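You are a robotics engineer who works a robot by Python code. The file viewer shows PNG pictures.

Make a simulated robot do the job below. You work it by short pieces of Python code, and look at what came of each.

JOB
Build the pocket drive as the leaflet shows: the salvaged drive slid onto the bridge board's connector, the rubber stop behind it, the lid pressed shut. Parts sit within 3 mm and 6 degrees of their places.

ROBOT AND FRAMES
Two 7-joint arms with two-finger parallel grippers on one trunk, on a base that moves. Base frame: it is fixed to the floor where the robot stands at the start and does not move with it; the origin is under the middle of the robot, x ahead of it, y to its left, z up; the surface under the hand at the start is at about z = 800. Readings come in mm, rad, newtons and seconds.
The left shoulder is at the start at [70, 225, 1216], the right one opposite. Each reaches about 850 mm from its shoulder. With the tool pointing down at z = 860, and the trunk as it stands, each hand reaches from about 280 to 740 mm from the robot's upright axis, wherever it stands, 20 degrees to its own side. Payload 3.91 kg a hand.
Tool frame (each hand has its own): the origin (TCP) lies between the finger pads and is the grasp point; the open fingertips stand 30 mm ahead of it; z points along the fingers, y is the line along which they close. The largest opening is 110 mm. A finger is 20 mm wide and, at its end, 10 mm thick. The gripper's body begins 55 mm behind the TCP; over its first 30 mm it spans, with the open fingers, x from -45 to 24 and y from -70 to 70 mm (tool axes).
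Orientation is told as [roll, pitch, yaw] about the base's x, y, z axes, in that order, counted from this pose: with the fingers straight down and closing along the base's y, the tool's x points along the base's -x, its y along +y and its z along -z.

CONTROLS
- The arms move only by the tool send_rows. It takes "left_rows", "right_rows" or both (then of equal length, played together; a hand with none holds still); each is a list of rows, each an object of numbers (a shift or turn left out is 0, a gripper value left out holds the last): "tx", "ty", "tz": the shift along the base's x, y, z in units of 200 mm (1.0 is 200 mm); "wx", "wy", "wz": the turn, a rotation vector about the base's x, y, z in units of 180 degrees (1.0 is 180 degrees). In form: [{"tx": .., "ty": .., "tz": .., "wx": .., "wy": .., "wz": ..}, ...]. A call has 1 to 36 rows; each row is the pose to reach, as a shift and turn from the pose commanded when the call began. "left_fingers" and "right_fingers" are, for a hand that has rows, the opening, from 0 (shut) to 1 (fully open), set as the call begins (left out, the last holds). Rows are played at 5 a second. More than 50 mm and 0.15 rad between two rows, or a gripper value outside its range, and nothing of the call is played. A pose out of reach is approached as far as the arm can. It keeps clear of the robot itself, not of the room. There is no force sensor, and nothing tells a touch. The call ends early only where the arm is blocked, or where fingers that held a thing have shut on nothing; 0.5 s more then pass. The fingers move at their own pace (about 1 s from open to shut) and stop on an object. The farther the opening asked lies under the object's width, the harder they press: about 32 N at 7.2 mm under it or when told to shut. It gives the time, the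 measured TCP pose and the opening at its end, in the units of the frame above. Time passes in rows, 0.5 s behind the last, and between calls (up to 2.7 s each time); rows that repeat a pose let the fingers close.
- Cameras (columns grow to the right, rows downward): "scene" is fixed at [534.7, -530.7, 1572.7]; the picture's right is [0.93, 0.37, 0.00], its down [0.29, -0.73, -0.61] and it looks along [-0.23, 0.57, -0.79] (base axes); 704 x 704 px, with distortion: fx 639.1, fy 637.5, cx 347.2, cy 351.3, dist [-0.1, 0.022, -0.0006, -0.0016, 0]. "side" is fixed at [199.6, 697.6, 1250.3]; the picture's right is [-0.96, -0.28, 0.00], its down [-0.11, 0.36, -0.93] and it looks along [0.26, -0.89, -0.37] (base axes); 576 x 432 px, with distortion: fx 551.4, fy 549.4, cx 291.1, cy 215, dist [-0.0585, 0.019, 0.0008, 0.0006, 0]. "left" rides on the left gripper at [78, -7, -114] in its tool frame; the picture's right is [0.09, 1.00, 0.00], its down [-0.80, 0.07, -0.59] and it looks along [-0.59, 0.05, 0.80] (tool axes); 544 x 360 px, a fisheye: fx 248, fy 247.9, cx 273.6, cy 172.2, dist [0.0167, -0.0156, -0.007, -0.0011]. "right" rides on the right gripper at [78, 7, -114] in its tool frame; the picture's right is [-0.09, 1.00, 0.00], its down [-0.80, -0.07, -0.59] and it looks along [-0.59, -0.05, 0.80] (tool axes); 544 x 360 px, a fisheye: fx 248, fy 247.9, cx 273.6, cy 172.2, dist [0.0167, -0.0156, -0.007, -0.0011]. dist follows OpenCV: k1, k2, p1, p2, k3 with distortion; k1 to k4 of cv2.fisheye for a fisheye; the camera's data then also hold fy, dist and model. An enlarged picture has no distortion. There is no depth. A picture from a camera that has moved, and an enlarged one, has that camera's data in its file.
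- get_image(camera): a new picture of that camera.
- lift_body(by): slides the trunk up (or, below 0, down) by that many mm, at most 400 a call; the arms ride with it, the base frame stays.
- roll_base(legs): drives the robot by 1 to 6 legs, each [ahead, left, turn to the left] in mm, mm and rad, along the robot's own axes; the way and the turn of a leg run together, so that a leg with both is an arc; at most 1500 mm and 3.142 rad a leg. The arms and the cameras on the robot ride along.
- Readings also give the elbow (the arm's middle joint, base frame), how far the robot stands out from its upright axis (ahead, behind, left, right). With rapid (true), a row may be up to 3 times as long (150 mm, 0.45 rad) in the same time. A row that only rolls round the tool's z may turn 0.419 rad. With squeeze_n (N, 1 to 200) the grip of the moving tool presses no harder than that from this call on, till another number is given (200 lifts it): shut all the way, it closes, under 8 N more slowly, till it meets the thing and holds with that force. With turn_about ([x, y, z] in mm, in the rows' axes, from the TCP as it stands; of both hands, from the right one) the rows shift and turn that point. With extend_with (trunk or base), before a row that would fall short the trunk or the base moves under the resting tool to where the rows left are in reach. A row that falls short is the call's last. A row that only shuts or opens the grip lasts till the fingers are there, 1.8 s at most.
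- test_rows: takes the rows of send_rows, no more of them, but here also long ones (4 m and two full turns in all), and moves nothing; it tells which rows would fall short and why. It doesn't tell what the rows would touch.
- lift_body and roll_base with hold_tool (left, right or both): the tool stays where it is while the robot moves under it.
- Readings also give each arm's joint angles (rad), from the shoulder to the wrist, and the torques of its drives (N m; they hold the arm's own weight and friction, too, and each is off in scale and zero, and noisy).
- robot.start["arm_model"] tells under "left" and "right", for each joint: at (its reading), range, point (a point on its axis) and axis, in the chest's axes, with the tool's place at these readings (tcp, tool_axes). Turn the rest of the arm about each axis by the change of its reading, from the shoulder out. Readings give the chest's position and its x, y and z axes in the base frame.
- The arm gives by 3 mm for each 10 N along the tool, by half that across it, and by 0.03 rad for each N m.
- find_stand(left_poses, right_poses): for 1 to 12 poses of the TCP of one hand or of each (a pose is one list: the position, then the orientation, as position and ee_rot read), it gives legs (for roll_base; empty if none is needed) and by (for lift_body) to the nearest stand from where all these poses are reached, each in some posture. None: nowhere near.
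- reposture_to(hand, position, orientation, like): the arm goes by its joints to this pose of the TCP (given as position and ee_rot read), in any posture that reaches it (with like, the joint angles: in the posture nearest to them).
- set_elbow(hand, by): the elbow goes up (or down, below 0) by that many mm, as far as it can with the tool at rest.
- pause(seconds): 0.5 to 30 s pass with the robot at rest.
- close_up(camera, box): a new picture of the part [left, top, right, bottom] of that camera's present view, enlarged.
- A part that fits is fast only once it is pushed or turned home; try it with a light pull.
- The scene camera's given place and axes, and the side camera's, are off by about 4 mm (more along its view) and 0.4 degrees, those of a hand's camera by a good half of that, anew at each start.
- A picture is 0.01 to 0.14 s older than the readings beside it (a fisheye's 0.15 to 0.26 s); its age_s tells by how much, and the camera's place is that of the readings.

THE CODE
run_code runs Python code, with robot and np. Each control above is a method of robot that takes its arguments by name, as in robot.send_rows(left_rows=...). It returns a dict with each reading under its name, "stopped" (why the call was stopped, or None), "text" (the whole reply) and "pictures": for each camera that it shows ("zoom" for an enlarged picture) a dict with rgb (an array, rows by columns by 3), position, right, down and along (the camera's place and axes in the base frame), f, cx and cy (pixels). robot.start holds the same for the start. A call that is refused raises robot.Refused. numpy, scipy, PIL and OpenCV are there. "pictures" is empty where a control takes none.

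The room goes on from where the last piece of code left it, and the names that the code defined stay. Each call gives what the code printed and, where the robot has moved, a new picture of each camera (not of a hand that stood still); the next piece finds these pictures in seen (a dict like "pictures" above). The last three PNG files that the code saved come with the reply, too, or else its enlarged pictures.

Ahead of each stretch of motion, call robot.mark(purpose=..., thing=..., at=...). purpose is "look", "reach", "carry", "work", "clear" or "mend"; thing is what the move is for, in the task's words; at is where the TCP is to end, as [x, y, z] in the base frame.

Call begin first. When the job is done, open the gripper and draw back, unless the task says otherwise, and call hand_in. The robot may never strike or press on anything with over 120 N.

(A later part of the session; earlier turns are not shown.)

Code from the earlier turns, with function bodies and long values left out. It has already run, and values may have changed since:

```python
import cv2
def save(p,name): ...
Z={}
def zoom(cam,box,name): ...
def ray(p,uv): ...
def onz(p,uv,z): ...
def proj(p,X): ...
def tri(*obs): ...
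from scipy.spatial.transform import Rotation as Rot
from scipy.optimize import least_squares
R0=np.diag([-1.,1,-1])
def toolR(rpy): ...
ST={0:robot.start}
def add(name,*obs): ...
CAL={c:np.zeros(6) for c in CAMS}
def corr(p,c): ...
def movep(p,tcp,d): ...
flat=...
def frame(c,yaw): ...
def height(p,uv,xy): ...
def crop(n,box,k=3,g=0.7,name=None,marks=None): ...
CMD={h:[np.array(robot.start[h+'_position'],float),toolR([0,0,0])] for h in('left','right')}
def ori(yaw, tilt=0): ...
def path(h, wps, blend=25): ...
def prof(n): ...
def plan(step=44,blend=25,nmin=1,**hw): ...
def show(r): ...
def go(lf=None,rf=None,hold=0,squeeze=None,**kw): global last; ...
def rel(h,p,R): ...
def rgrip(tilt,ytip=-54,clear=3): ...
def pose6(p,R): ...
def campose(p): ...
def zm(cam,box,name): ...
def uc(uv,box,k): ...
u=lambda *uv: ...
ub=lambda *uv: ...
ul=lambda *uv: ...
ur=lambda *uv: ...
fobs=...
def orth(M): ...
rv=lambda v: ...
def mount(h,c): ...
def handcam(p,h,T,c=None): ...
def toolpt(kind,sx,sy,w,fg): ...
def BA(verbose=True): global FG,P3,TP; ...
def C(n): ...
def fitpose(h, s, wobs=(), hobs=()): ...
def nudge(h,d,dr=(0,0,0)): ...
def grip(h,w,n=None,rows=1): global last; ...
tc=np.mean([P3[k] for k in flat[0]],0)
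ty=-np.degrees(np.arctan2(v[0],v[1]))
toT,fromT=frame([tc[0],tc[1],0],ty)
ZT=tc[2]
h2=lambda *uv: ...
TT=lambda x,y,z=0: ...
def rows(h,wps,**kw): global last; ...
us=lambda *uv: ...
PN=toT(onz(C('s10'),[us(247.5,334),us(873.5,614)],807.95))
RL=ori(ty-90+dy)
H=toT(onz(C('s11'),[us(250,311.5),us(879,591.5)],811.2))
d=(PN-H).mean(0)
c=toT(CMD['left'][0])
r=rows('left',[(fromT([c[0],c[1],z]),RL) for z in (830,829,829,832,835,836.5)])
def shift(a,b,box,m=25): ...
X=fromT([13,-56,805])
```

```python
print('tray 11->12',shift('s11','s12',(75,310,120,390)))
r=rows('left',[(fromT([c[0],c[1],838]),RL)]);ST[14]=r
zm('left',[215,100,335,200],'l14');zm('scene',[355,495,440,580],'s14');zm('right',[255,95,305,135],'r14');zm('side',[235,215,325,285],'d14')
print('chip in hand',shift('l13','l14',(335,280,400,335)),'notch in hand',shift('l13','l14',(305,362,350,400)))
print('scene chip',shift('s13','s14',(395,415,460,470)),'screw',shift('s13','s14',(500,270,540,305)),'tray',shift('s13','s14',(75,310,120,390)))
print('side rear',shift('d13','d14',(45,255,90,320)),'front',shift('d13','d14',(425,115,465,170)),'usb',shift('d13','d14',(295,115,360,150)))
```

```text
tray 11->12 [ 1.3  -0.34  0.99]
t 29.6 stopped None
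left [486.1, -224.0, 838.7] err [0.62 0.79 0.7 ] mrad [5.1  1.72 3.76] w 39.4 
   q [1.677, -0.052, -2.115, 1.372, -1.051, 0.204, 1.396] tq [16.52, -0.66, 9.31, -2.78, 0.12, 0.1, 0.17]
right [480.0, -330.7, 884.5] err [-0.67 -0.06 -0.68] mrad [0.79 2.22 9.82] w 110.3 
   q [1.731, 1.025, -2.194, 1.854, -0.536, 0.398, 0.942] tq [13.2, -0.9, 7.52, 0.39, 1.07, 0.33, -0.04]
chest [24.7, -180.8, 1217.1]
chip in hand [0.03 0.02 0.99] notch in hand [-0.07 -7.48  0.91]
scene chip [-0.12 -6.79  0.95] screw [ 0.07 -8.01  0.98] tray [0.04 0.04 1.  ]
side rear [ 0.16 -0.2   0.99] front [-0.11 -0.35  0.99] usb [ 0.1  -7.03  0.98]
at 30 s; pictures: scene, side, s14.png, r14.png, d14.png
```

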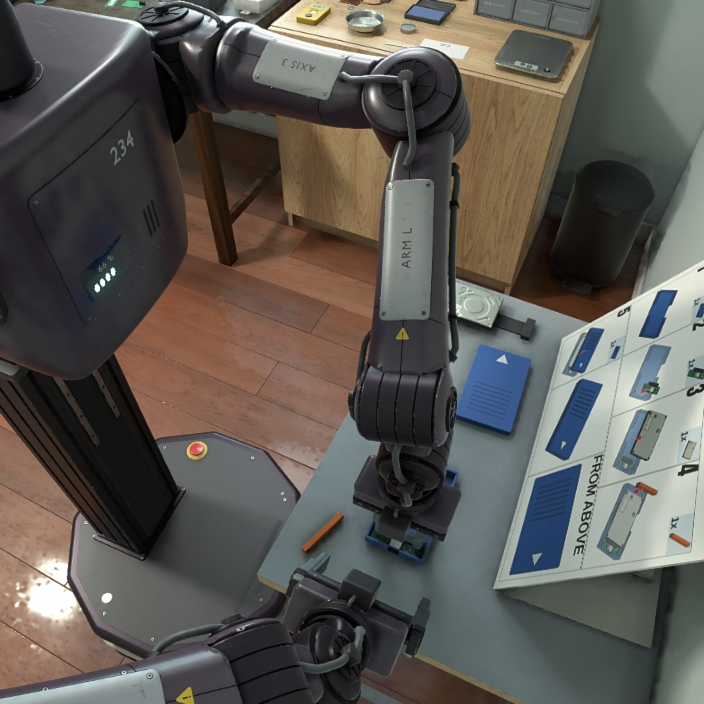

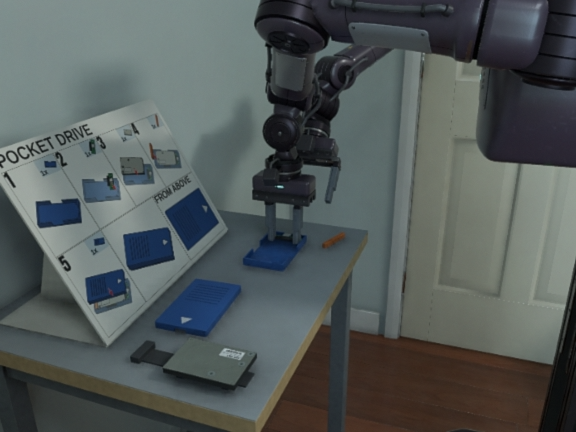

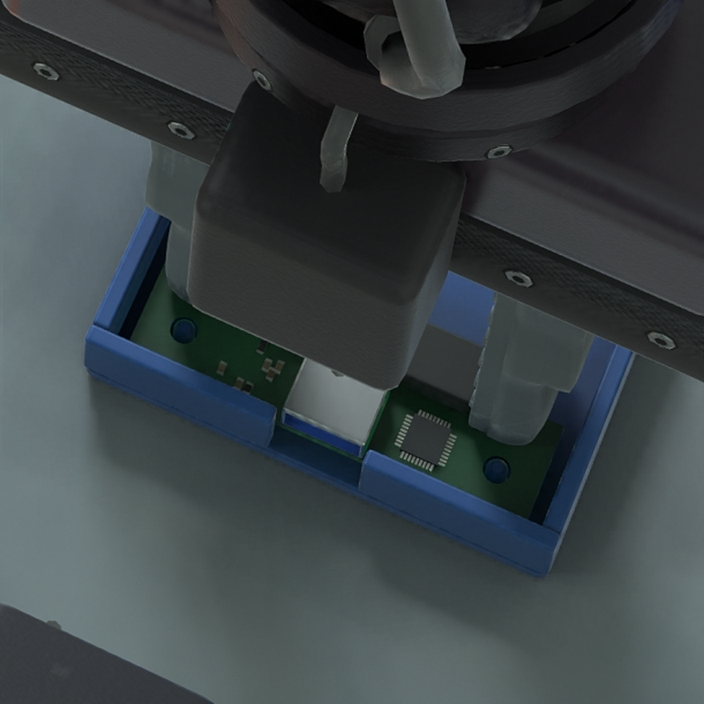

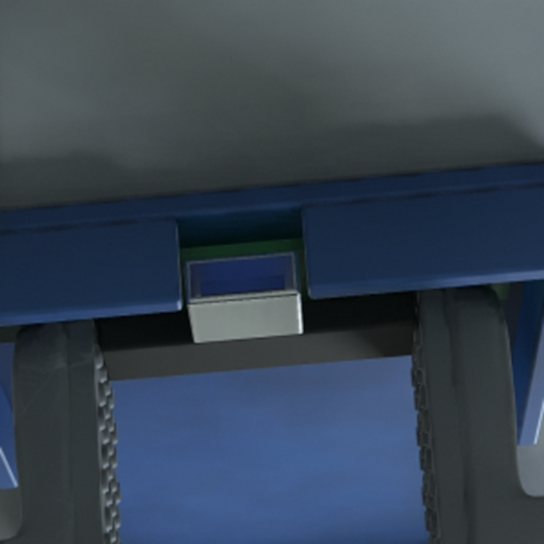

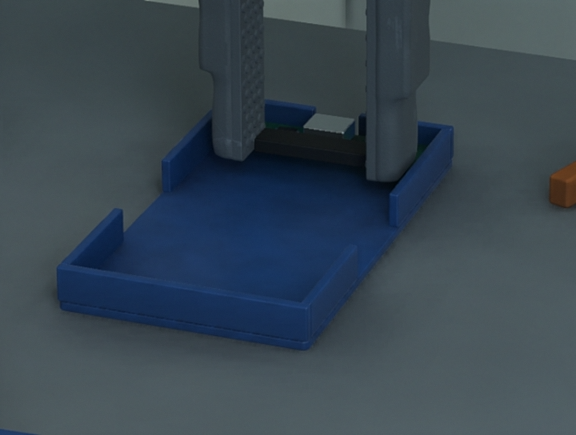

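```python
ub3=lambda *uv:uc(uv,np.array([0,0]),1.6)
print('13 usb',toT(tri((C('s13'),us(446,512)),(C('d13'),h2(709,251)))[0]),toT(tri((C('s13'),us(603,585)),(C('d13'),h2(634,241)))[0]))
print('13 con',toT(tri((C('s13'),us(678,444)),(C('d13'),h2(611,279)))[0]))
print('5 usb',toT(tri((C('l5b'),h2(436,476)),(C('d5b'),h2(729,417)))[0]),toT(tri((C('l5b'),h2(583,503)),(C('d5b'),h2(599,395)))[0]))
ud=lambda *uv:uc(uv,np.array([80,100]),2.5)
print('11 usb',toT(tri((C('s11'),us(448,468)),(C('d11'),ud(617,208)))[0]),'8 usb',toT(tri((C('s8'),us(523,353)),(C('d8'),ud(572,298)))[0]))
# height of the board's lower front edge over the floor, by the right camera
TP[('right',13)]=TP[('right',5)];q=C('r13')
def onY(p,uv,y):
    o=toT(p['position']);dd=toT(p['position']+ray(p,uv)[0])-o;return o+dd*(y-o[1])/dd[1]
print('floor edge',onY(q,ub3(490,337),-66),'pcb bottom',onY(q,ub3(485,353),-63),'pcb top',onY(q,ub3(473,373),-63),'usb top',onY(q,ub3(478,438),-62.8),'wall top inner',onY(q,ub3(498,483),-63.5))
```

```text
13 usb [ -6.21 -63.1  810.08] [  6.65 -63.2  809.84]
13 con [  6.74 -50.43 808.69]
5 usb [ -7.6   35.81 809.64] [  5.93  35.39 809.5 ]
11 usb [ -6.73 -62.28 816.55] 8 usb [ -5.76 -49.17 810.41]
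floor edge [ -7.9  -66.   803.13] pcb bottom [ -7.48 -63.   802.77] pcb top [ -6.47 -63.   804.32] usb top [ -6.47 -62.8  809.54] wall top inner [ -7.68 -63.5  813.66]
at 30 s; pictures: none, as the robot has not moved
```

```python
r=rows('left',[(fromT([c[0],c[1],z]),RL) for z in (835,832,829,826,824,824)])
zm('scene',[355,495,440,580],'s15p')
r=rows('left',[(fromT([c[0],c[1],z]),RL) for z in (829,834,838)]);ST[15]=r
zm('scene',[355,495,440,580],'s15');zm('right',[255,95,305,135],'r15');zm('side',[235,215,325,285],'d15')
print('pressed chip',shift('s13','s15p',(395,415,460,470)))
print('scene chip',shift('s13','s15',(395,415,460,470)),'screw',shift('s13','s15',(500,270,540,305)),'tray',shift('s13','s15',(75,310,120,390)))
print('side rear',shift('d13','d15',(45,255,90,320)),'front',shift('d13','d15',(425,115,465,170)),'usb',shift('d13','d15',(295,115,360,150)))
```

```text
t 30.9 stopped None
left [485.8, -224.3, 833.9] err [0.32 0.49 9.9 ] mrad [ 3.   -0.17  4.75] w 39.4 
   q [1.663, -0.058, -2.121, 1.349, -1.045, 0.204, 1.384] tq [8.39, -1.4, 3.13, -2.0, 1.37, -0.36, 0.13]
right [479.8, -330.9, 886.6] err [-0.87 -0.26  1.42] mrad [ 0.79  2.22 12.82] w 110.3 
   q [1.728, 1.019, -2.194, 1.845, -0.532, 0.403, 0.941] tq [12.9, -1.12, 7.35, 0.28, 1.13, 0.36, -0.03]
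chest [20.8, -178.9, 1217.2]
t 31.9 stopped None
left [486.0, -225.5, 837.9] err [ 0.52 -0.71 -0.1 ] mrad [ 4.99 -0.28  3.75] w 39.4 
   q [1.693, -0.058, -2.133, 1.377, -1.035, 0.22, 1.408] tq [16.51, 0.36, 8.93, -2.64, 0.19, 0.06, 0.12]
right [479.1, -331.6, 885.9] err [-1.57 -0.96  0.72] mrad [0.79 2.22 9.82] w 110.3 
   q [1.735, 1.026, -2.192, 1.855, -0.538, 0.4, 0.944] tq [13.15, -0.34, 7.44, 0.71, 1.11, 0.24, -0.04]
chest [24.5, -180.3, 1215.3]
pressed chip [ 1.56 -2.95  0.94]
scene chip [ 4.73 -4.14  0.94] screw [ 5.04 -4.79  0.96] tray [1.82 1.42 0.99]
side rear [-0.19 -0.02  0.99] front [-1.12 -0.63  0.99] usb [-1.26 -7.71  0.97]
at 32 s; pictures: scene, side, s15.png, r15.png, d15.png
```

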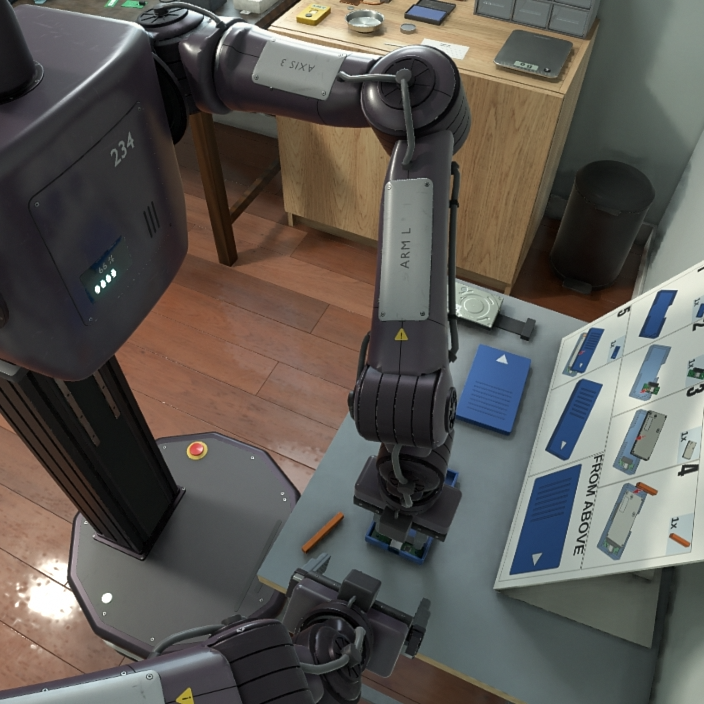

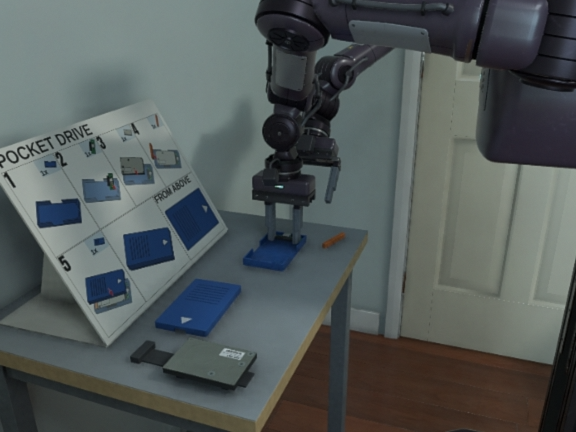

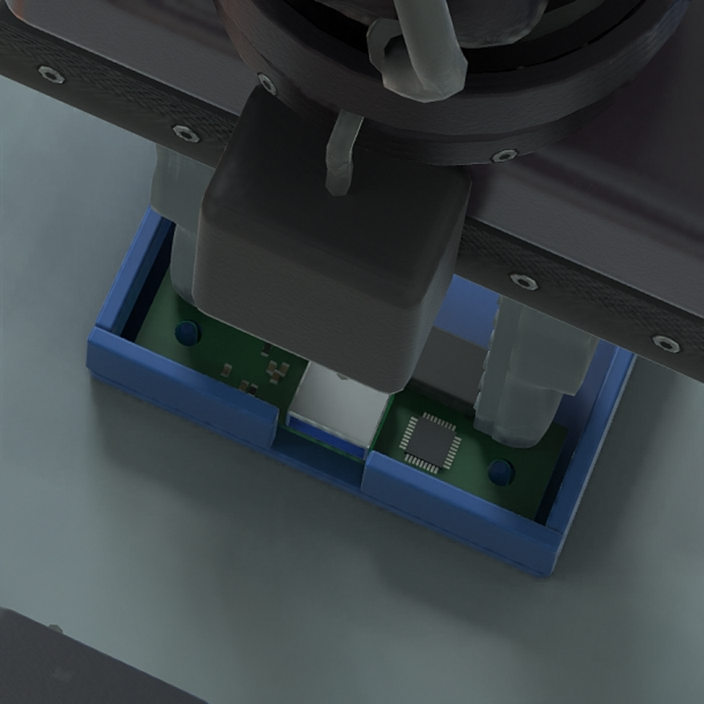

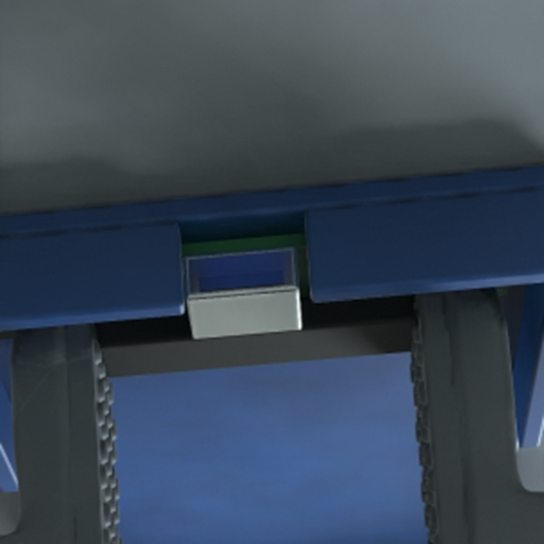

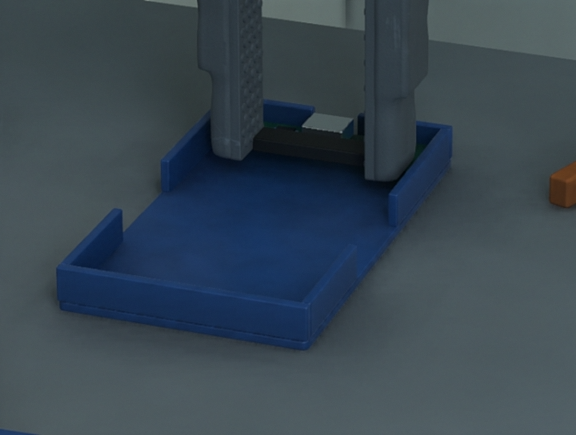

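```python
c[0]-=0.3;c[1]+=0.2
rows('left',[(fromT([c[0],c[1],z]),RL) for z in (836,834.2)])
robot.mark(purpose='clear',thing='bridge board',at=list(map(float,fromT([c[0],c[1],865]))))
grip('left',44.5)
dc=np.mean([P3[k] for k in flat[3]],0);v=P3['drv+x+y']+P3['drv+x-y']-P3['drv-x+y']-P3['drv-x-y'];dyaw=np.degrees(np.arctan2(v[1],v[0]));print(dc,dyaw)
toD,fromD=frame([dc[0],dc[1],0],dyaw)
robot.mark(purpose='reach',thing='salvaged drive',at=list(map(float,fromD([3,0,841]))))
a=plan(left=[(fromT([c[0],c[1],890]),RL),(fromD([3,0,890]),ori(dyaw)),(fromD([3,0,862]),ori(dyaw))],blend=14)
print([(round(x['tx']*200,1),round(x['ty']*200,1),round(x['tz']*200,1)) for x in a['left_rows']])
rows('left',[(fromT([c[0],c[1],z]),RL) for z in (840,852)])
r=go(left=[(fromT([c[0],c[1]+10,885]),RL),(fromD([3,0,890]),ori(dyaw)),(fromD([3,0,862]),ori(dyaw))],blend=14,lf=86);ST[16]=r
zm('left',[170,20,380,200],'l16');zm('scene',[355,447,472,564],'s16');zm('side',[150,290,280,400],'d16')
crop('l16',(0,0,544,544),2,0.7);crop('s16',(0,0,704,704),1.5,0.6);crop('d16',(0,0,576,435),2,0.6)
```

```text
t 32.6 stopped None
left [486.8, -225.0, 835.0] err [ 1.61 -0.43  0.8 ] mrad [ 4.99 -0.28  3.75] w 39.4 
   q [1.684, -0.061, -2.136, 1.368, -1.03, 0.216, 1.405] tq [15.78, -0.36, 8.57, -2.67, 0.26, 0.01, 0.07]
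right [478.9, -331.4, 885.8] err [-1.77 -0.76  0.62] mrad [0.79 2.22 9.82] w 110.3 
   q [1.735, 1.026, -2.192, 1.855, -0.538, 0.4, 0.944] tq [13.01, -0.96, 7.43, 0.25, 1.13, 0.36, -0.01]
chest [24.3, -180.2, 1215.5]
t 33.2 stopped None
left [486.3, -225.0, 835.0] err [ 1.11 -0.43  0.8 ] mrad [ 4.05  0.76 -2.25] w 44.6 
   q [1.684, -0.061, -2.136, 1.37, -1.03, 0.216, 1.4] tq [15.42, -0.62, 9.09, -3.08, 0.25, 0.07, 0.21]
right [478.8, -331.4, 885.6] err [-1.87 -0.76  0.42] mrad [0.79 2.22 9.82] w 110.3 
   q [1.733, 1.025, -2.192, 1.855, -0.538, 0.4, 0.944] tq [13.13, -0.92, 7.31, 0.62, 1.05, 0.29, -0.01]
chest [24.2, -180.1, 1215.4]
[460.34 175.78 818.35] -3.561222846599856
[(0.0, 0.0, 17.1), (-0.1, 1.9, 50.9), (-1.9, 34.1, 55.8), (-3.6, 66.8, 55.8), (-5.4, 99.5, 55.8), (-7.2, 132.2, 55.8), (-9.0, 164.9, 55.8), (-10.8, 197.6, 55.8), (-12.6, 230.3, 55.8), (-14.4, 263.0, 55.8), (-16.2, 295.7, 55.8), (-17.9, 328.4, 55.8), (-19.7, 361.1, 55.8), (-21.3, 390.6, 55.7), (-21.9, 400.2, 37.7), (-21.9, 400.2, 27.8)]
t 34.0 stopped None
left [485.0, -224.0, 852.7] err [-0.19  0.57  0.7 ] mrad [ 2.17  2.88 -2.25] w 44.2 
   q [1.717, -0.045, -2.11, 1.398, -1.056, 0.23, 1.405] tq [16.73, -0.25, 9.36, -3.02, 0.15, 0.14, 0.02]
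right [478.7, -331.4, 885.7] err [-1.97 -0.76  0.52] mrad [0.79 2.22 9.82] w 110.3 
   q [1.733, 1.026, -2.192, 1.855, -0.538, 0.4, 0.944] tq [13.48, -0.35, 7.46, 0.57, 1.03, 0.3, -0.07]
chest [24.2, -180.2, 1215.4]
t 37.6 stopped None
left [461.8, 177.4, 860.5] err [-1.53  1.8  -1.5 ] mrad [-0.81  3.06 -0.84] w 85.7 
   q [1.82, 1.126, -2.194, 1.778, -1.159, 0.023, 2.133] tq [12.5, -2.79, 10.58, -1.36, 0.13, 0.08, 0.07]
right [480.0, -331.1, 885.3] err [-0.67 -0.46  0.12] mrad [0.79 2.22 6.82] w 110.3 
   q [1.73, 1.025, -2.194, 1.852, -0.534, 0.401, 0.941] tq [13.68, -0.06, 7.3, 0.78, 1.04, 0.24, 0.0]
chest [23.5, -178.9, 1216.1]
at 38 s; pictures: scene, left, side, crop_l16.png, crop_s16.png, crop_d16.png
```

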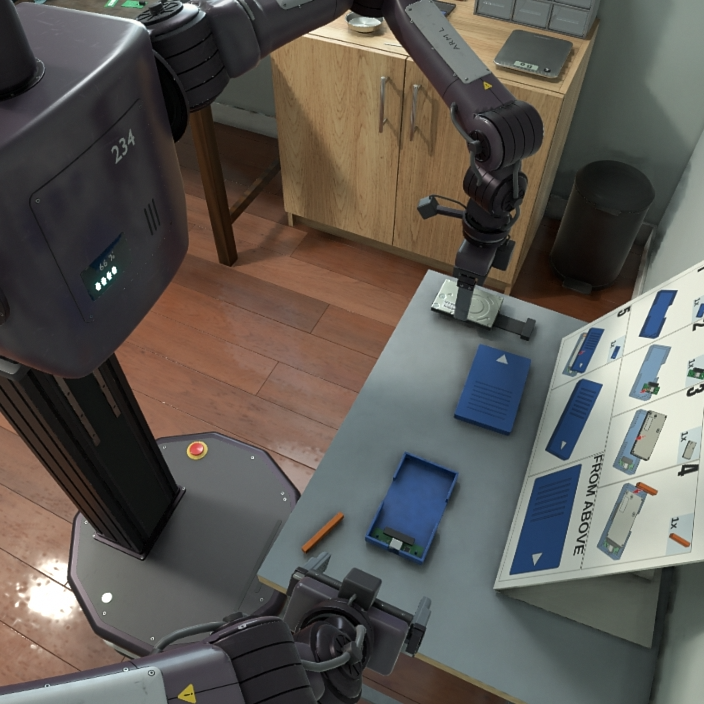

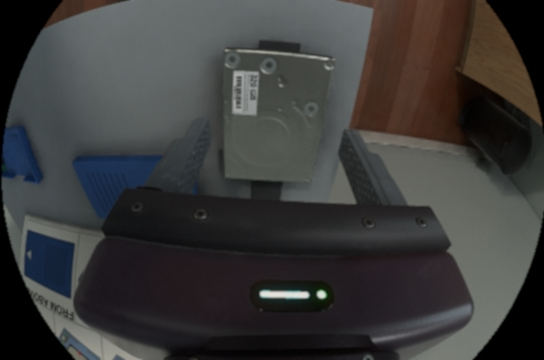

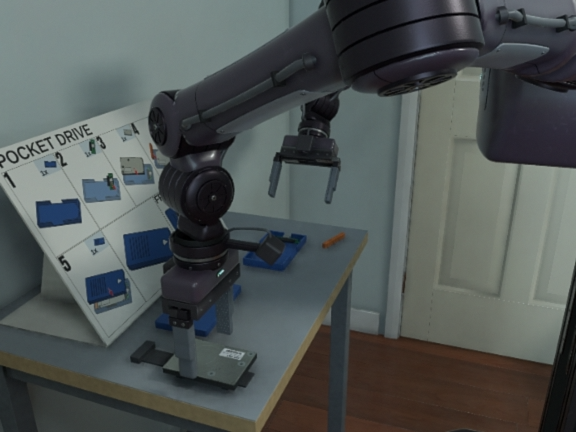

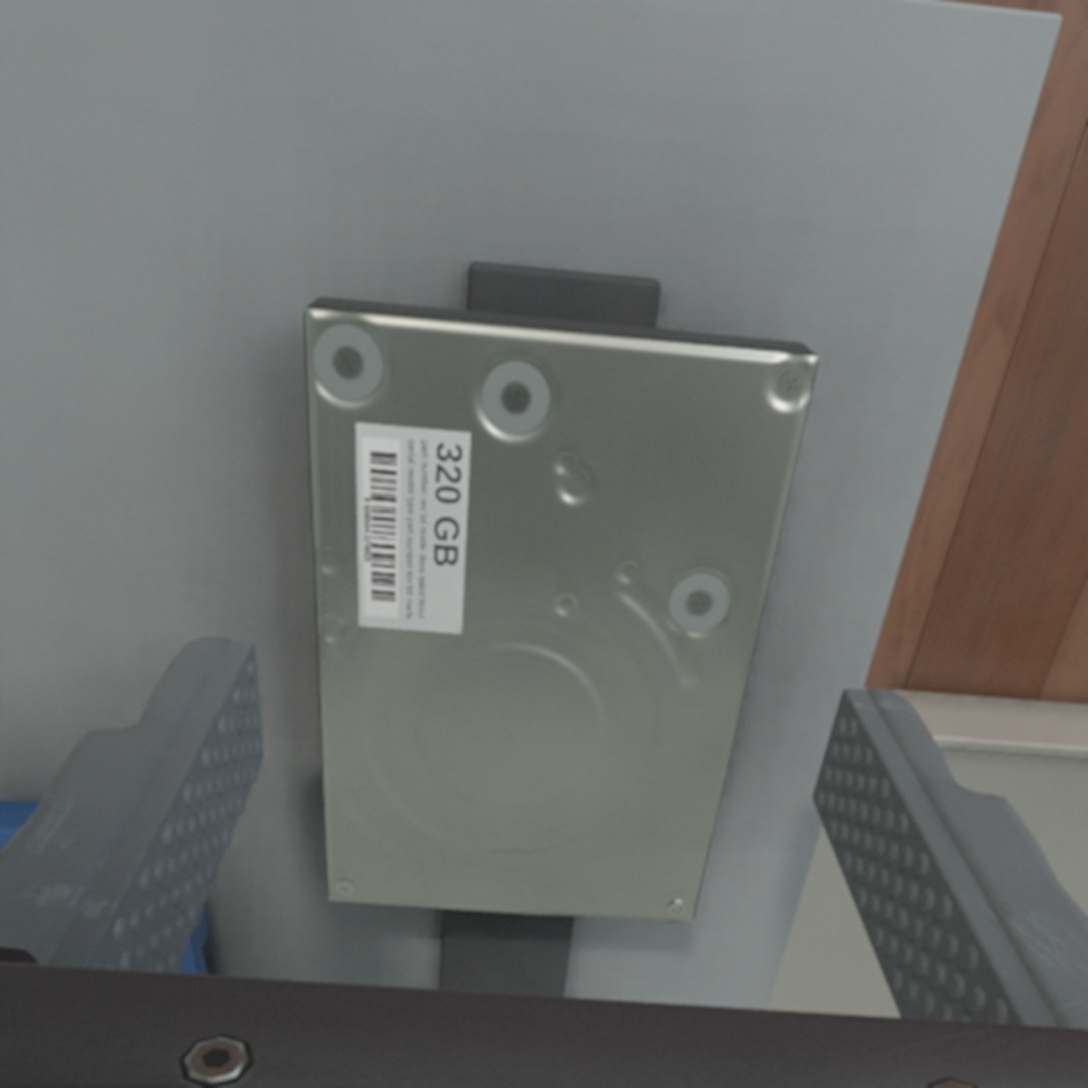

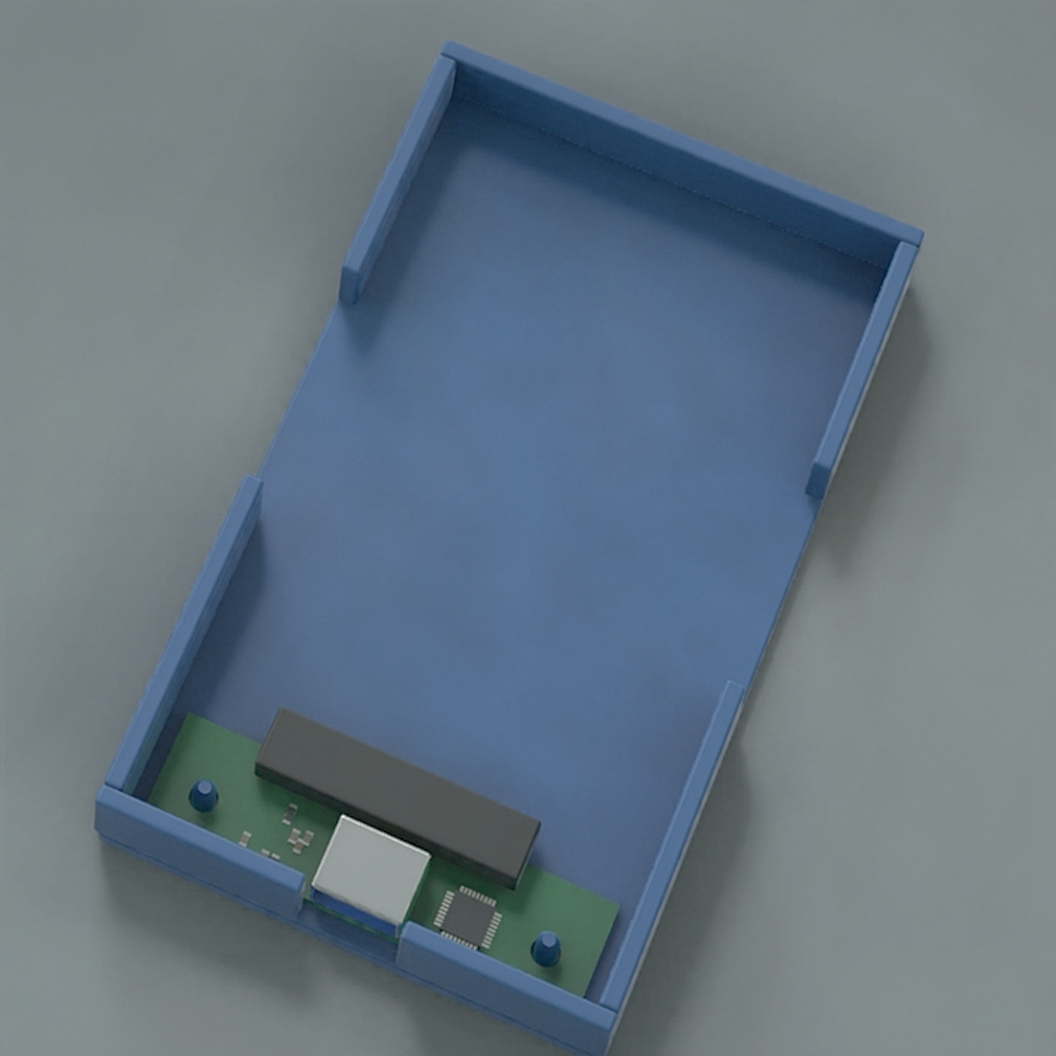

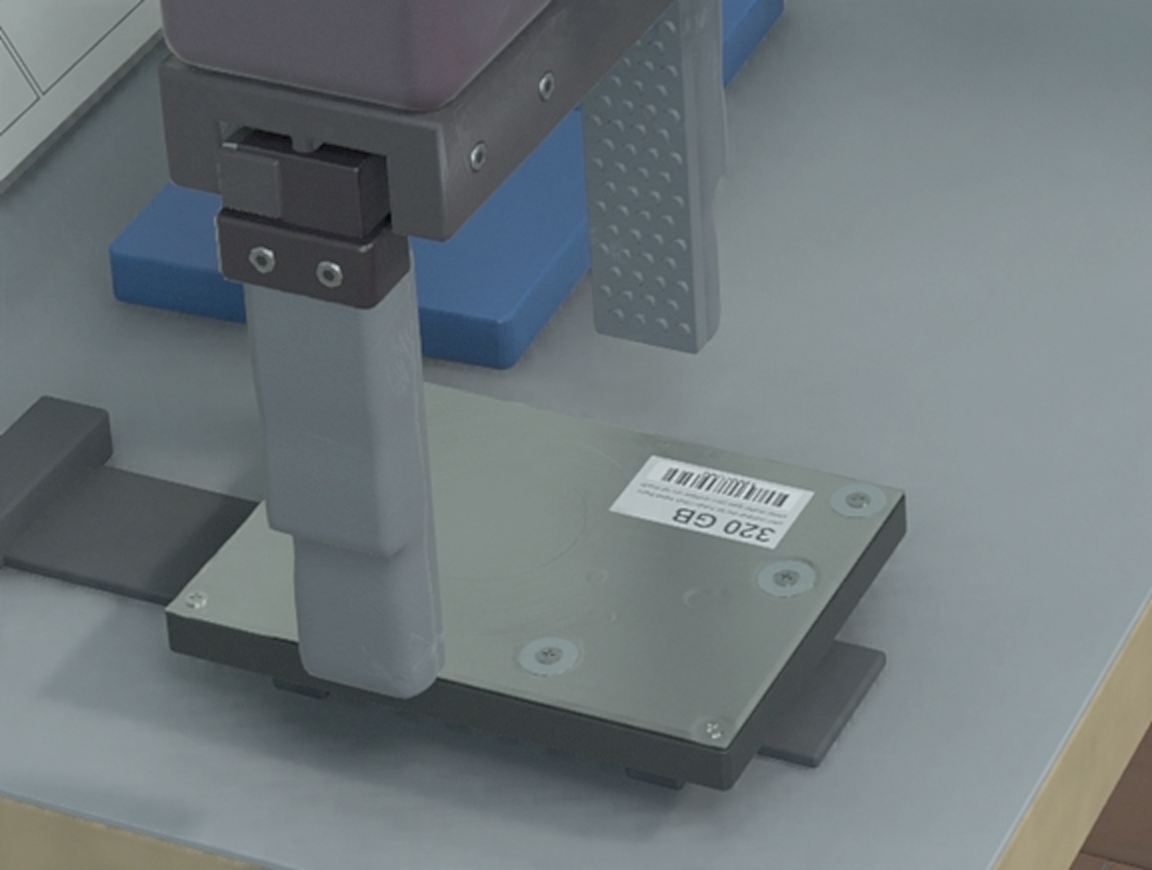

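```python
for k,uv in {'scr1':(700,602),'scr2':(516,398),'scr3':(348,362),'scr4':(790,385),'scr5':(676,906),'scr6':(346,887),'drv-x-y':(303,308),'drv-x+y':(820,355),'drv+x+y':(692,919),'drv+x-y':(329,901)}.items(): add(k,('l16',h2(*uv)))
for k,uv in {'scr1':(548,655),'scr2':(786,578),'scr3':(859,499)}.items(): add(k,('d16',h2(*uv)))
for k,a,b in [('lab1',(355,422),(814,490)),('lab2',(472,432),(774,549)),('lab3',(462,634),(609,509)),('lab4',(358,626),(654,455))]: add(k,('l16',h2(*a)),('d16',h2(*b)))
fobs+=[('d16',h2(262,259),'left','scr',-1,1),('d16',h2(329,273),'left','scr',1,1),('d16',h2(477,156),'left','b2',1,1),('d16',h2(546,86),'left','b1',1,1),('d16',h2(595,332),'left','tip',-1,-1),('d16',h2(696,353),'left','tip',1,-1),
('l16',h2(255,643),'left','tip',1,-1),('l16',h2(844,689),'left','tip',1,1),('l16',h2(812,797),'left','tip',-1,1)]
old=(dict(CAL),dict(P3),dict(TP))
BA(False)
for k in ['tray_-x-y','tray_+x+y','pin-x','scr1','drv-x-y','drv+x+y','hole+y']:print(k,P3[k]-old[1][k])
dc=np.mean([P3[k] for k in flat[3]],0);v=P3['drv+x+y']+P3['drv+x-y']-P3['drv-x+y']-P3['drv-x-y'];dyaw=np.degrees(np.arctan2(v[1],v[0]));print(dc,dyaw)
toD,fromD=frame([dc[0],dc[1],0],dyaw)
DM={k:toD(P3[k])-[0,0,dc[2]] for k in P3 if k[:3] in('scr','drv','lab')};print(DM)
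print(height(C('d16'),h2(725,792),P3['drv-x+y']),height(C('d16'),h2(169,649),P3['drv+x+y']),height(C('d16'),h2(907,531),P3['drv-x-y']))
print(toD(TP[('left',16)][0]))
```

```text
cost 104.95033275521838 358 FG [  5.52  16.52 -48.33  23.19  25.16  45.83 -63.97   9.68   0.69]
scene [ 3.72  1.56 -2.64  0.28 -3.33 -2.55]
side [ 1.52 -0.37 -5.43 -1.07 -0.19 -0.09]
left [-1.94  1.12  3.14 -0.07  0.78  2.76]
right [-1.73 -0.36 -0.3   4.63 -2.66 -1.06]
('left', 0) [-0.   -0.02 -1.2  -1.5   1.    0.51] [ 539.5   234.38 1136.1 ] [ 0.03  0.06 -0.03]
('left', 2) [-0.02  0.11 -0.74  3.97 -0.32 -0.94] [553.08 172.01 866.86] [ 0.34 -0.23 -3.49]
('left', 16) [ 0.52  0.44  0.99  1.05 -4.22 -0.46] [462.32 177.84 861.49] [ 0.02 -0.07 -3.64]
('right', 0) [-0.1   1.72  1.02  0.43 -1.27  0.49] [ 409.7  -169.88 1117.52] [ 0.02  0.04 -0.03]
('right', 2) [ 0.41 -1.2  -1.36  0.17 -0.64  0.57] [ 480.61 -330.8   884.94] [  0.24 -39.95  86.29]
[('d_lf', 'tip', array([ 2.79, -1.23])), ('d2_lf', 'tip', array([-2.01,  1.62])), ('l2_board', 'tip', array([-0.9 , -2.42]))]
tray_-x-y [-0.09 -0.19 -0.29]
tray_+x+y [-0.06 -0.1  -0.3 ]
pin-x [-0.08 -0.19 -0.3 ]
scr1 [-0.2   0.1  -0.44]
drv-x-y [-0.04 -0.22 -0.28]
drv+x+y [-0.17  0.03 -0.41]
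hole+y [-0.1   0.04 -0.39]
[460.22 175.76 818.  ] -3.5128252126100943
{'drv-x+y': array([-49.75,  34.59,   0.02]), 'drv+x+y': array([49.55, 34.69,  0.  ]), 'drv-x-y': array([-49.61, -34.59,  -0.05]), 'drv+x-y': array([ 49.82, -34.69,   0.03]), 'scr1': array([-13.89,  24.53,   0.81]), 'scr2': array([-40.85,  -5.81,   0.94]), 'scr3': array([-43.37, -28.9 ,   1.05]), 'scr4': array([-45.79,  31.43,   0.75]), 'scr5': array([46.15, 30.97,  0.1 ]), 'scr6': array([ 46.14, -31.39,   0.17]), 'lab1': array([-35.99, -27.92,   1.57]), 'lab2': array([-36.03, -11.71,   1.16]), 'lab3': array([ -5.97, -11.82,   1.32]), 'lab4': array([ -5.97, -28.09,   1.1 ])}
[413.41 213.66 810.39] [511.97 207.47 810.53] [408.76 144.35 810.27]
[  1.97   2.2  861.49]
at 38 s; pictures: none, as the robot has not moved
```

```python
T=TP[('left',16)];print('cmd-true',CMD['left'][0]-T[0]);CMD['left']=[T[0]-[0,0.5,0],T[1].copy()]
RD=ori(dyaw)
go(left=[(fromD([3,0,841.2]),RD)],step=12)
r=grip('left',0,15);ST[17]=r
zm('left',[170,20,380,200],'l17')
robot.mark(purpose='carry',thing='salvaged drive',at=list(map(float,fromT([0,8.5,834.5]))))
r=go(left=[(fromD([3,0,849]),RD)],step=6);ST[18]=r
zm('left',[170,20,380,200],'l18');zm('side',[150,290,280,400],'d18')
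print(shift('l17','l18',(160,230,250,350)))
```

```text
cmd-true [ 1.01 -2.24  0.51]
t 39.2 stopped None
left [463.2, 173.8, 841.8] err [-0.01 -1.78  0.6 ] mrad [-0.69  5.05 -1.69] w 85.7 
   q [1.765, 1.1, -2.196, 1.749, -1.11, 0.007, 2.133] tq [13.44, -1.83, 10.53, -0.51, 0.13, -0.05, 0.12]
right [480.1, -331.2, 885.4] err [-0.57 -0.56  0.22] mrad [0.79 2.22 6.82] w 110.3 
   q [1.73, 1.025, -2.194, 1.85, -0.534, 0.401, 0.941] tq [13.21, -0.64, 7.21, 0.81, 1.05, 0.22, -0.03]
chest [23.5, -178.9, 1216.1]
t 41.0 stopped None
left [463.7, 173.4, 842.0] err [ 0.49 -2.18  0.8 ] mrad [-2.5   8.17 -1.68] w 69.4 
   q [1.763, 1.094, -2.194, 1.744, -1.114, 0.014, 2.133] tq [12.72, -2.47, 10.55, -1.54, 0.14, 0.18, 0.24]
right [480.1, -331.0, 885.4] err [-0.57 -0.36  0.22] mrad [0.79 2.22 6.82] w 110.3 
   q [1.73, 1.025, -2.194, 1.85, -0.534, 0.401, 0.941] tq [13.53, -0.67, 7.47, 0.69, 1.07, 0.3, -0.04]
chest [23.5, -178.8, 1216.1]
t 42.0 stopped None
left [464.4, 175.1, 848.5] err [ 1.19 -0.48 -0.5 ] mrad [-2.5   8.17 -1.68] w 69.3 
   q [1.777, 1.101, -2.187, 1.751, -1.133, 0.019, 2.133] tq [13.39, -2.56, 10.98, -0.8, 0.11, 0.14, 0.13]
right [480.2, -331.1, 885.4] err [-0.47 -0.46  0.22] mrad [0.79 2.22 6.82] w 110.3 
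   q [1.731, 1.025, -2.194, 1.852, -0.534, 0.401, 0.941] tq [13.5, -0.41, 7.31, 0.32, 1.08, 0.27, -0.03]
chest [23.6, -178.8, 1216.1]
[-0.01  0.    1.  ]
at 42 s; pictures: scene, left, side, l17.png, l18.png, d18.png
```

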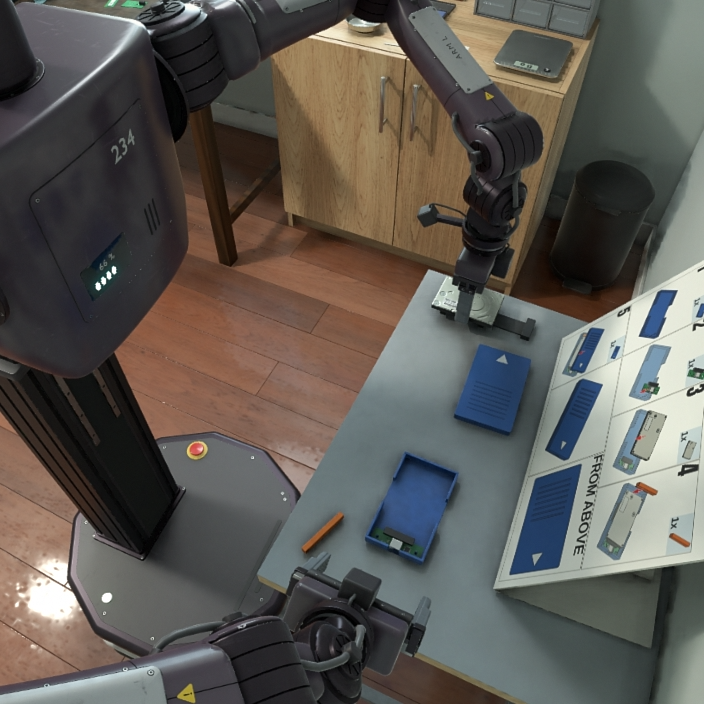

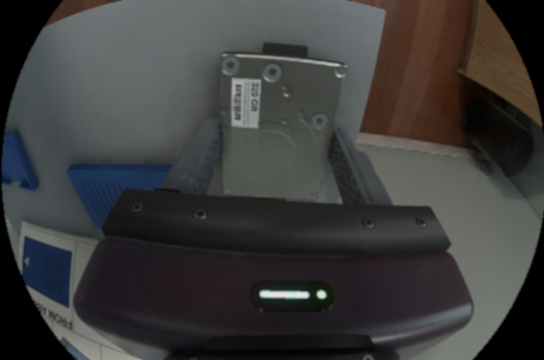

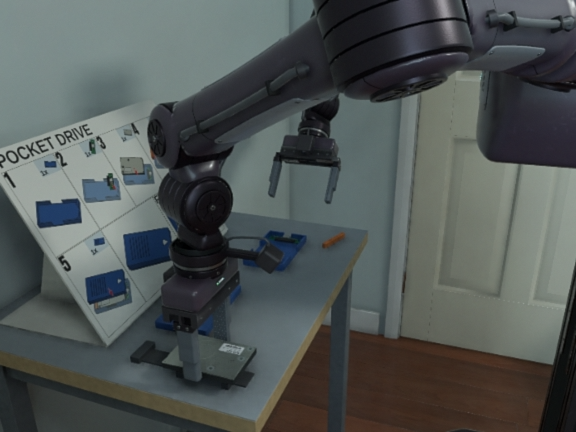

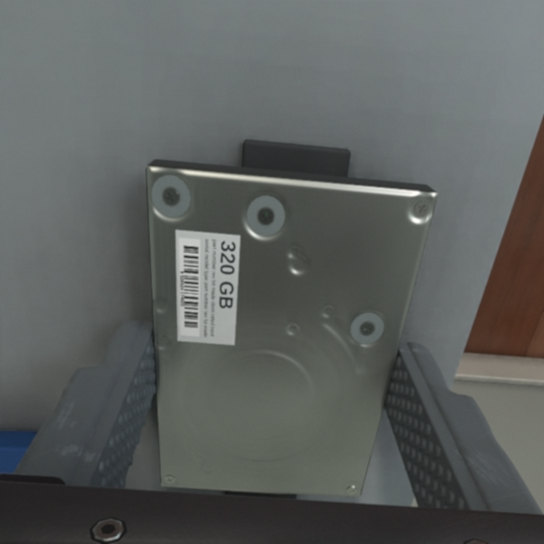

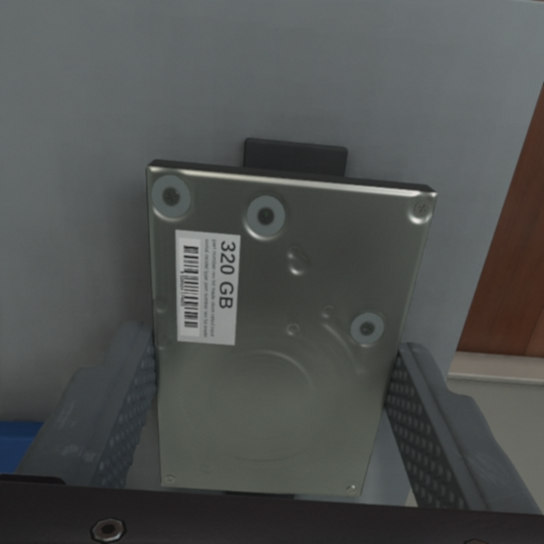

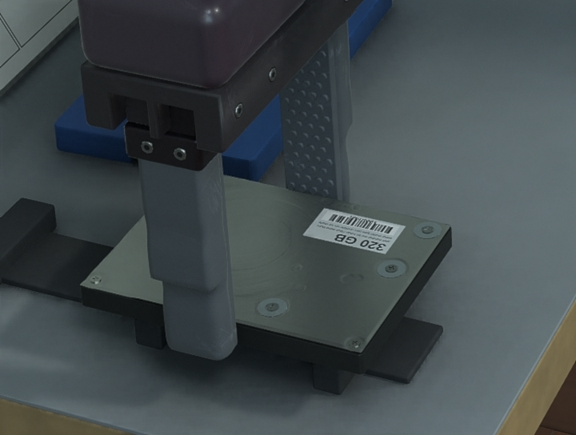

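```python
I3=(np.zeros(3),np.eye(3))
def fitobj(obs,p0,Rr,prior=(5,5,5,50,50,50),lab=''):
    def res(d): return np.concatenate([proj(q,p0+d[:3]+rv(d[3:])@Rr@X)[0]-uv for q,uv,X in obs]+[d/np.array(prior)])
    o=least_squares(res,np.zeros(6),loss='soft_l1',f_scale=2);print(lab,'d',o.x,'res',o.fun[:-6].round(1));return p0+o.x[:3],rv(o.x[3:])@Rr
q=handcam(Z['l18'],'left',I3)
dob={'scr1':(367.5,328.5),'scr2':(265.5,216),'scr3':(171.5,197),'scr4':(421,207),'scr5':(352,488),'scr6':(169,479.5),'drv-x-y':(146,166),'drv-x+y':(438,192),'lab1':(175.5,229),'lab2':(240.5,235),'lab3':(234.5,346),'lab4':(177,341.5),'drv+x-y':(161,487)}
DT=fitobj([(q,uv,DM[k]) for k,uv in dob.items()],np.array([3,0,23.2]),R0);print(DT[0])
def set_tray(c,yaw):
    global tc,ty,toT,fromT,ZT
    tc=np.array(c);ty=yaw;ZT=tc[2];toT,fromT=frame([tc[0],tc[1],0],ty)
tc=np.mean([P3[k] for k in flat[0]],0)
v=P3['tray_-x+y']+P3['tray_+x+y']-P3['tray_-x-y']-P3['tray_+x-y'];set_tray(tc,-np.degrees(np.arctan2(v[0],v[1])))
def moved(a,b,boxes,z):
    A=[];B=[]
    for bx in boxes:
        s=shift(a,b,bx);m=np.array([(bx[0]+bx[2])/2,(bx[1]+bx[3])/2]);A.append(onz(C(a),m,z)[:2]);B.append(onz(C(b),m+s[:2],z)[:2])
    A=np.array(A);B=np.array(B);a0=A-A.mean(0);b0=B-B.mean(0)
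    th=np.arctan2((a0[:,0]*b0[:,1]-a0[:,1]*b0[:,0]).sum(),(a0*b0).sum());Rm=np.array([[np.cos(th),-np.sin(th)],[np.sin(th),np.cos(th)]])
    return (lambda p:np.r_[B.mean(0)+Rm@(p[:2]-A.mean(0)),p[2]]),np.degrees(th)
f,th=moved('s_tray','s16',[(275,15,330,70),(580,135,630,190),(50,500,100,570),(370,650,420,700)],ZT);print(f(tc)-tc,th)
set_tray(f(tc),ty+th);print(tc,ty)
def tool_for(objT,p,R): Rt=R@objT[1].T;return np.array(p)-Rt@objT[0],Rt
Rz=lambda a:Rot.from_euler('z',a,degrees=True).as_matrix()
G=tool_for(DT,fromT([0,11.5,826.5]),Rz(ty-90));print(toT(G[0]),Rot.from_matrix(G[1]@R0).as_euler('xyz',degrees=True))
def rgrip(tilt,ytip=-55,clear=3):
    R=ori(ty+90,tilt);tip=fromT([0,ytip,799.8+clear+10*np.sin(np.radians(tilt))]);return tip-30*R[:,2],R
CMD['right']=[np.array([480.1,-331.5,885.2]),ori(86.75,40)]
RG=rgrip(40,clear=6)
p=CMD['left'][0]
wl=[(p+[0,-5,16],RD),(G[0]+[0,0,14],G[1]),G];wr=[(RG[0]+[0,-12,22],RG[1]),RG]
print(robot.test_rows(**plan(left=wl,right=wr,step=34,blend=6))['text'])
```

```text
d [-0.43  0.04 -0.22 13.41 -3.27 -2.24] res [-0.2 -0.5  1.   0.4 -0.9  0.1  0.1  0.9 -0.9  1.   1.2 -0.1 -0.1 -1.1 -0.5 -1.3 -0.3  1.3  0.7  0.2  0.5 -0.4 -0.1 -0.3 -0.2 -0.2]
[ 2.57  0.04 22.98]
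[0.25 0.17 0.  ] 0.2418461044109903
[ 488.61 -182.36  813.33] -2.954973031983699
[ -0.36   8.86 849.47] [  0.77   0.19 -93.08]
every row is in reach
at 42 s; pictures: scene, side
```

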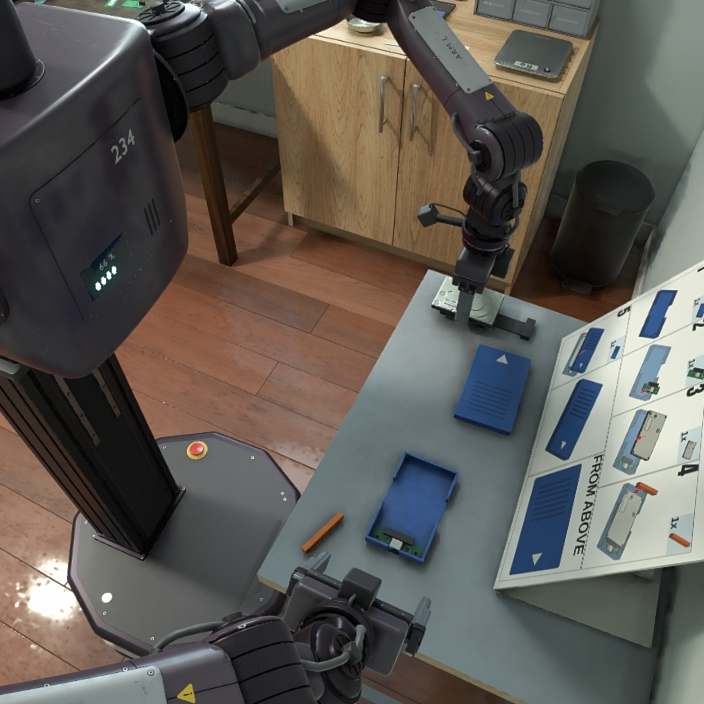

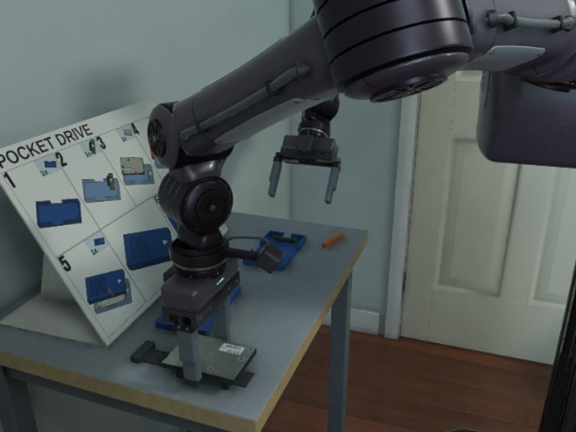

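```python
RL=ori(ty-90.1)
wl=[(p+[0,-5,16],RD),(G[0]+[0,0,14],RL),(G[0],RL)]
robot.mark(purpose='carry',thing='salvaged drive',at=list(map(float,fromT([0,8.8,834.3]))))
r=go(left=wl,right=wr,step=34,blend=6,rf=92);ST[19]=r
zm('left',[170,20,380,200],'l19');zm('right',[185,70,375,200],'r19');zm('side',[228,210,324,282],'d19');zm('scene',[355,447,472,564],'s19')
print(shift('l18','l19',(160,230,250,350)))
crop('l19',(0,0,544,544),2,0.7);crop('r19',(0,60,544,484),2,0.6);crop('d19',(0,0,576,435),2,0.6)
```

```text
t 46.9 stopped None
left [490.5, -174.0, 850.1] err [ 1.79 -0.51  0.63] mrad [2.15 2.9  6.12] w 69.3 
   q [1.698, 0.12, -2.08, 1.501, -1.087, 0.157, 1.34] tq [17.44, -0.02, 9.97, -2.38, 0.28, 0.04, 0.05]
right [485.2, -255.2, 835.5] err [0.42 1.34 0.29] mrad [-0.76  6.95  0.56] w 92.0 
   q [1.518, 0.806, -2.089, 1.752, -0.449, 0.264, 1.012] tq [14.45, 0.38, 7.53, 1.35, 1.06, 0.19, 0.02]
chest [24.9, -180.7, 1215.9]
[-0.   -0.02  0.99]
at 47 s; pictures: scene, right, left, side, crop_l19.png, crop_r19.png, crop_d19.png
```

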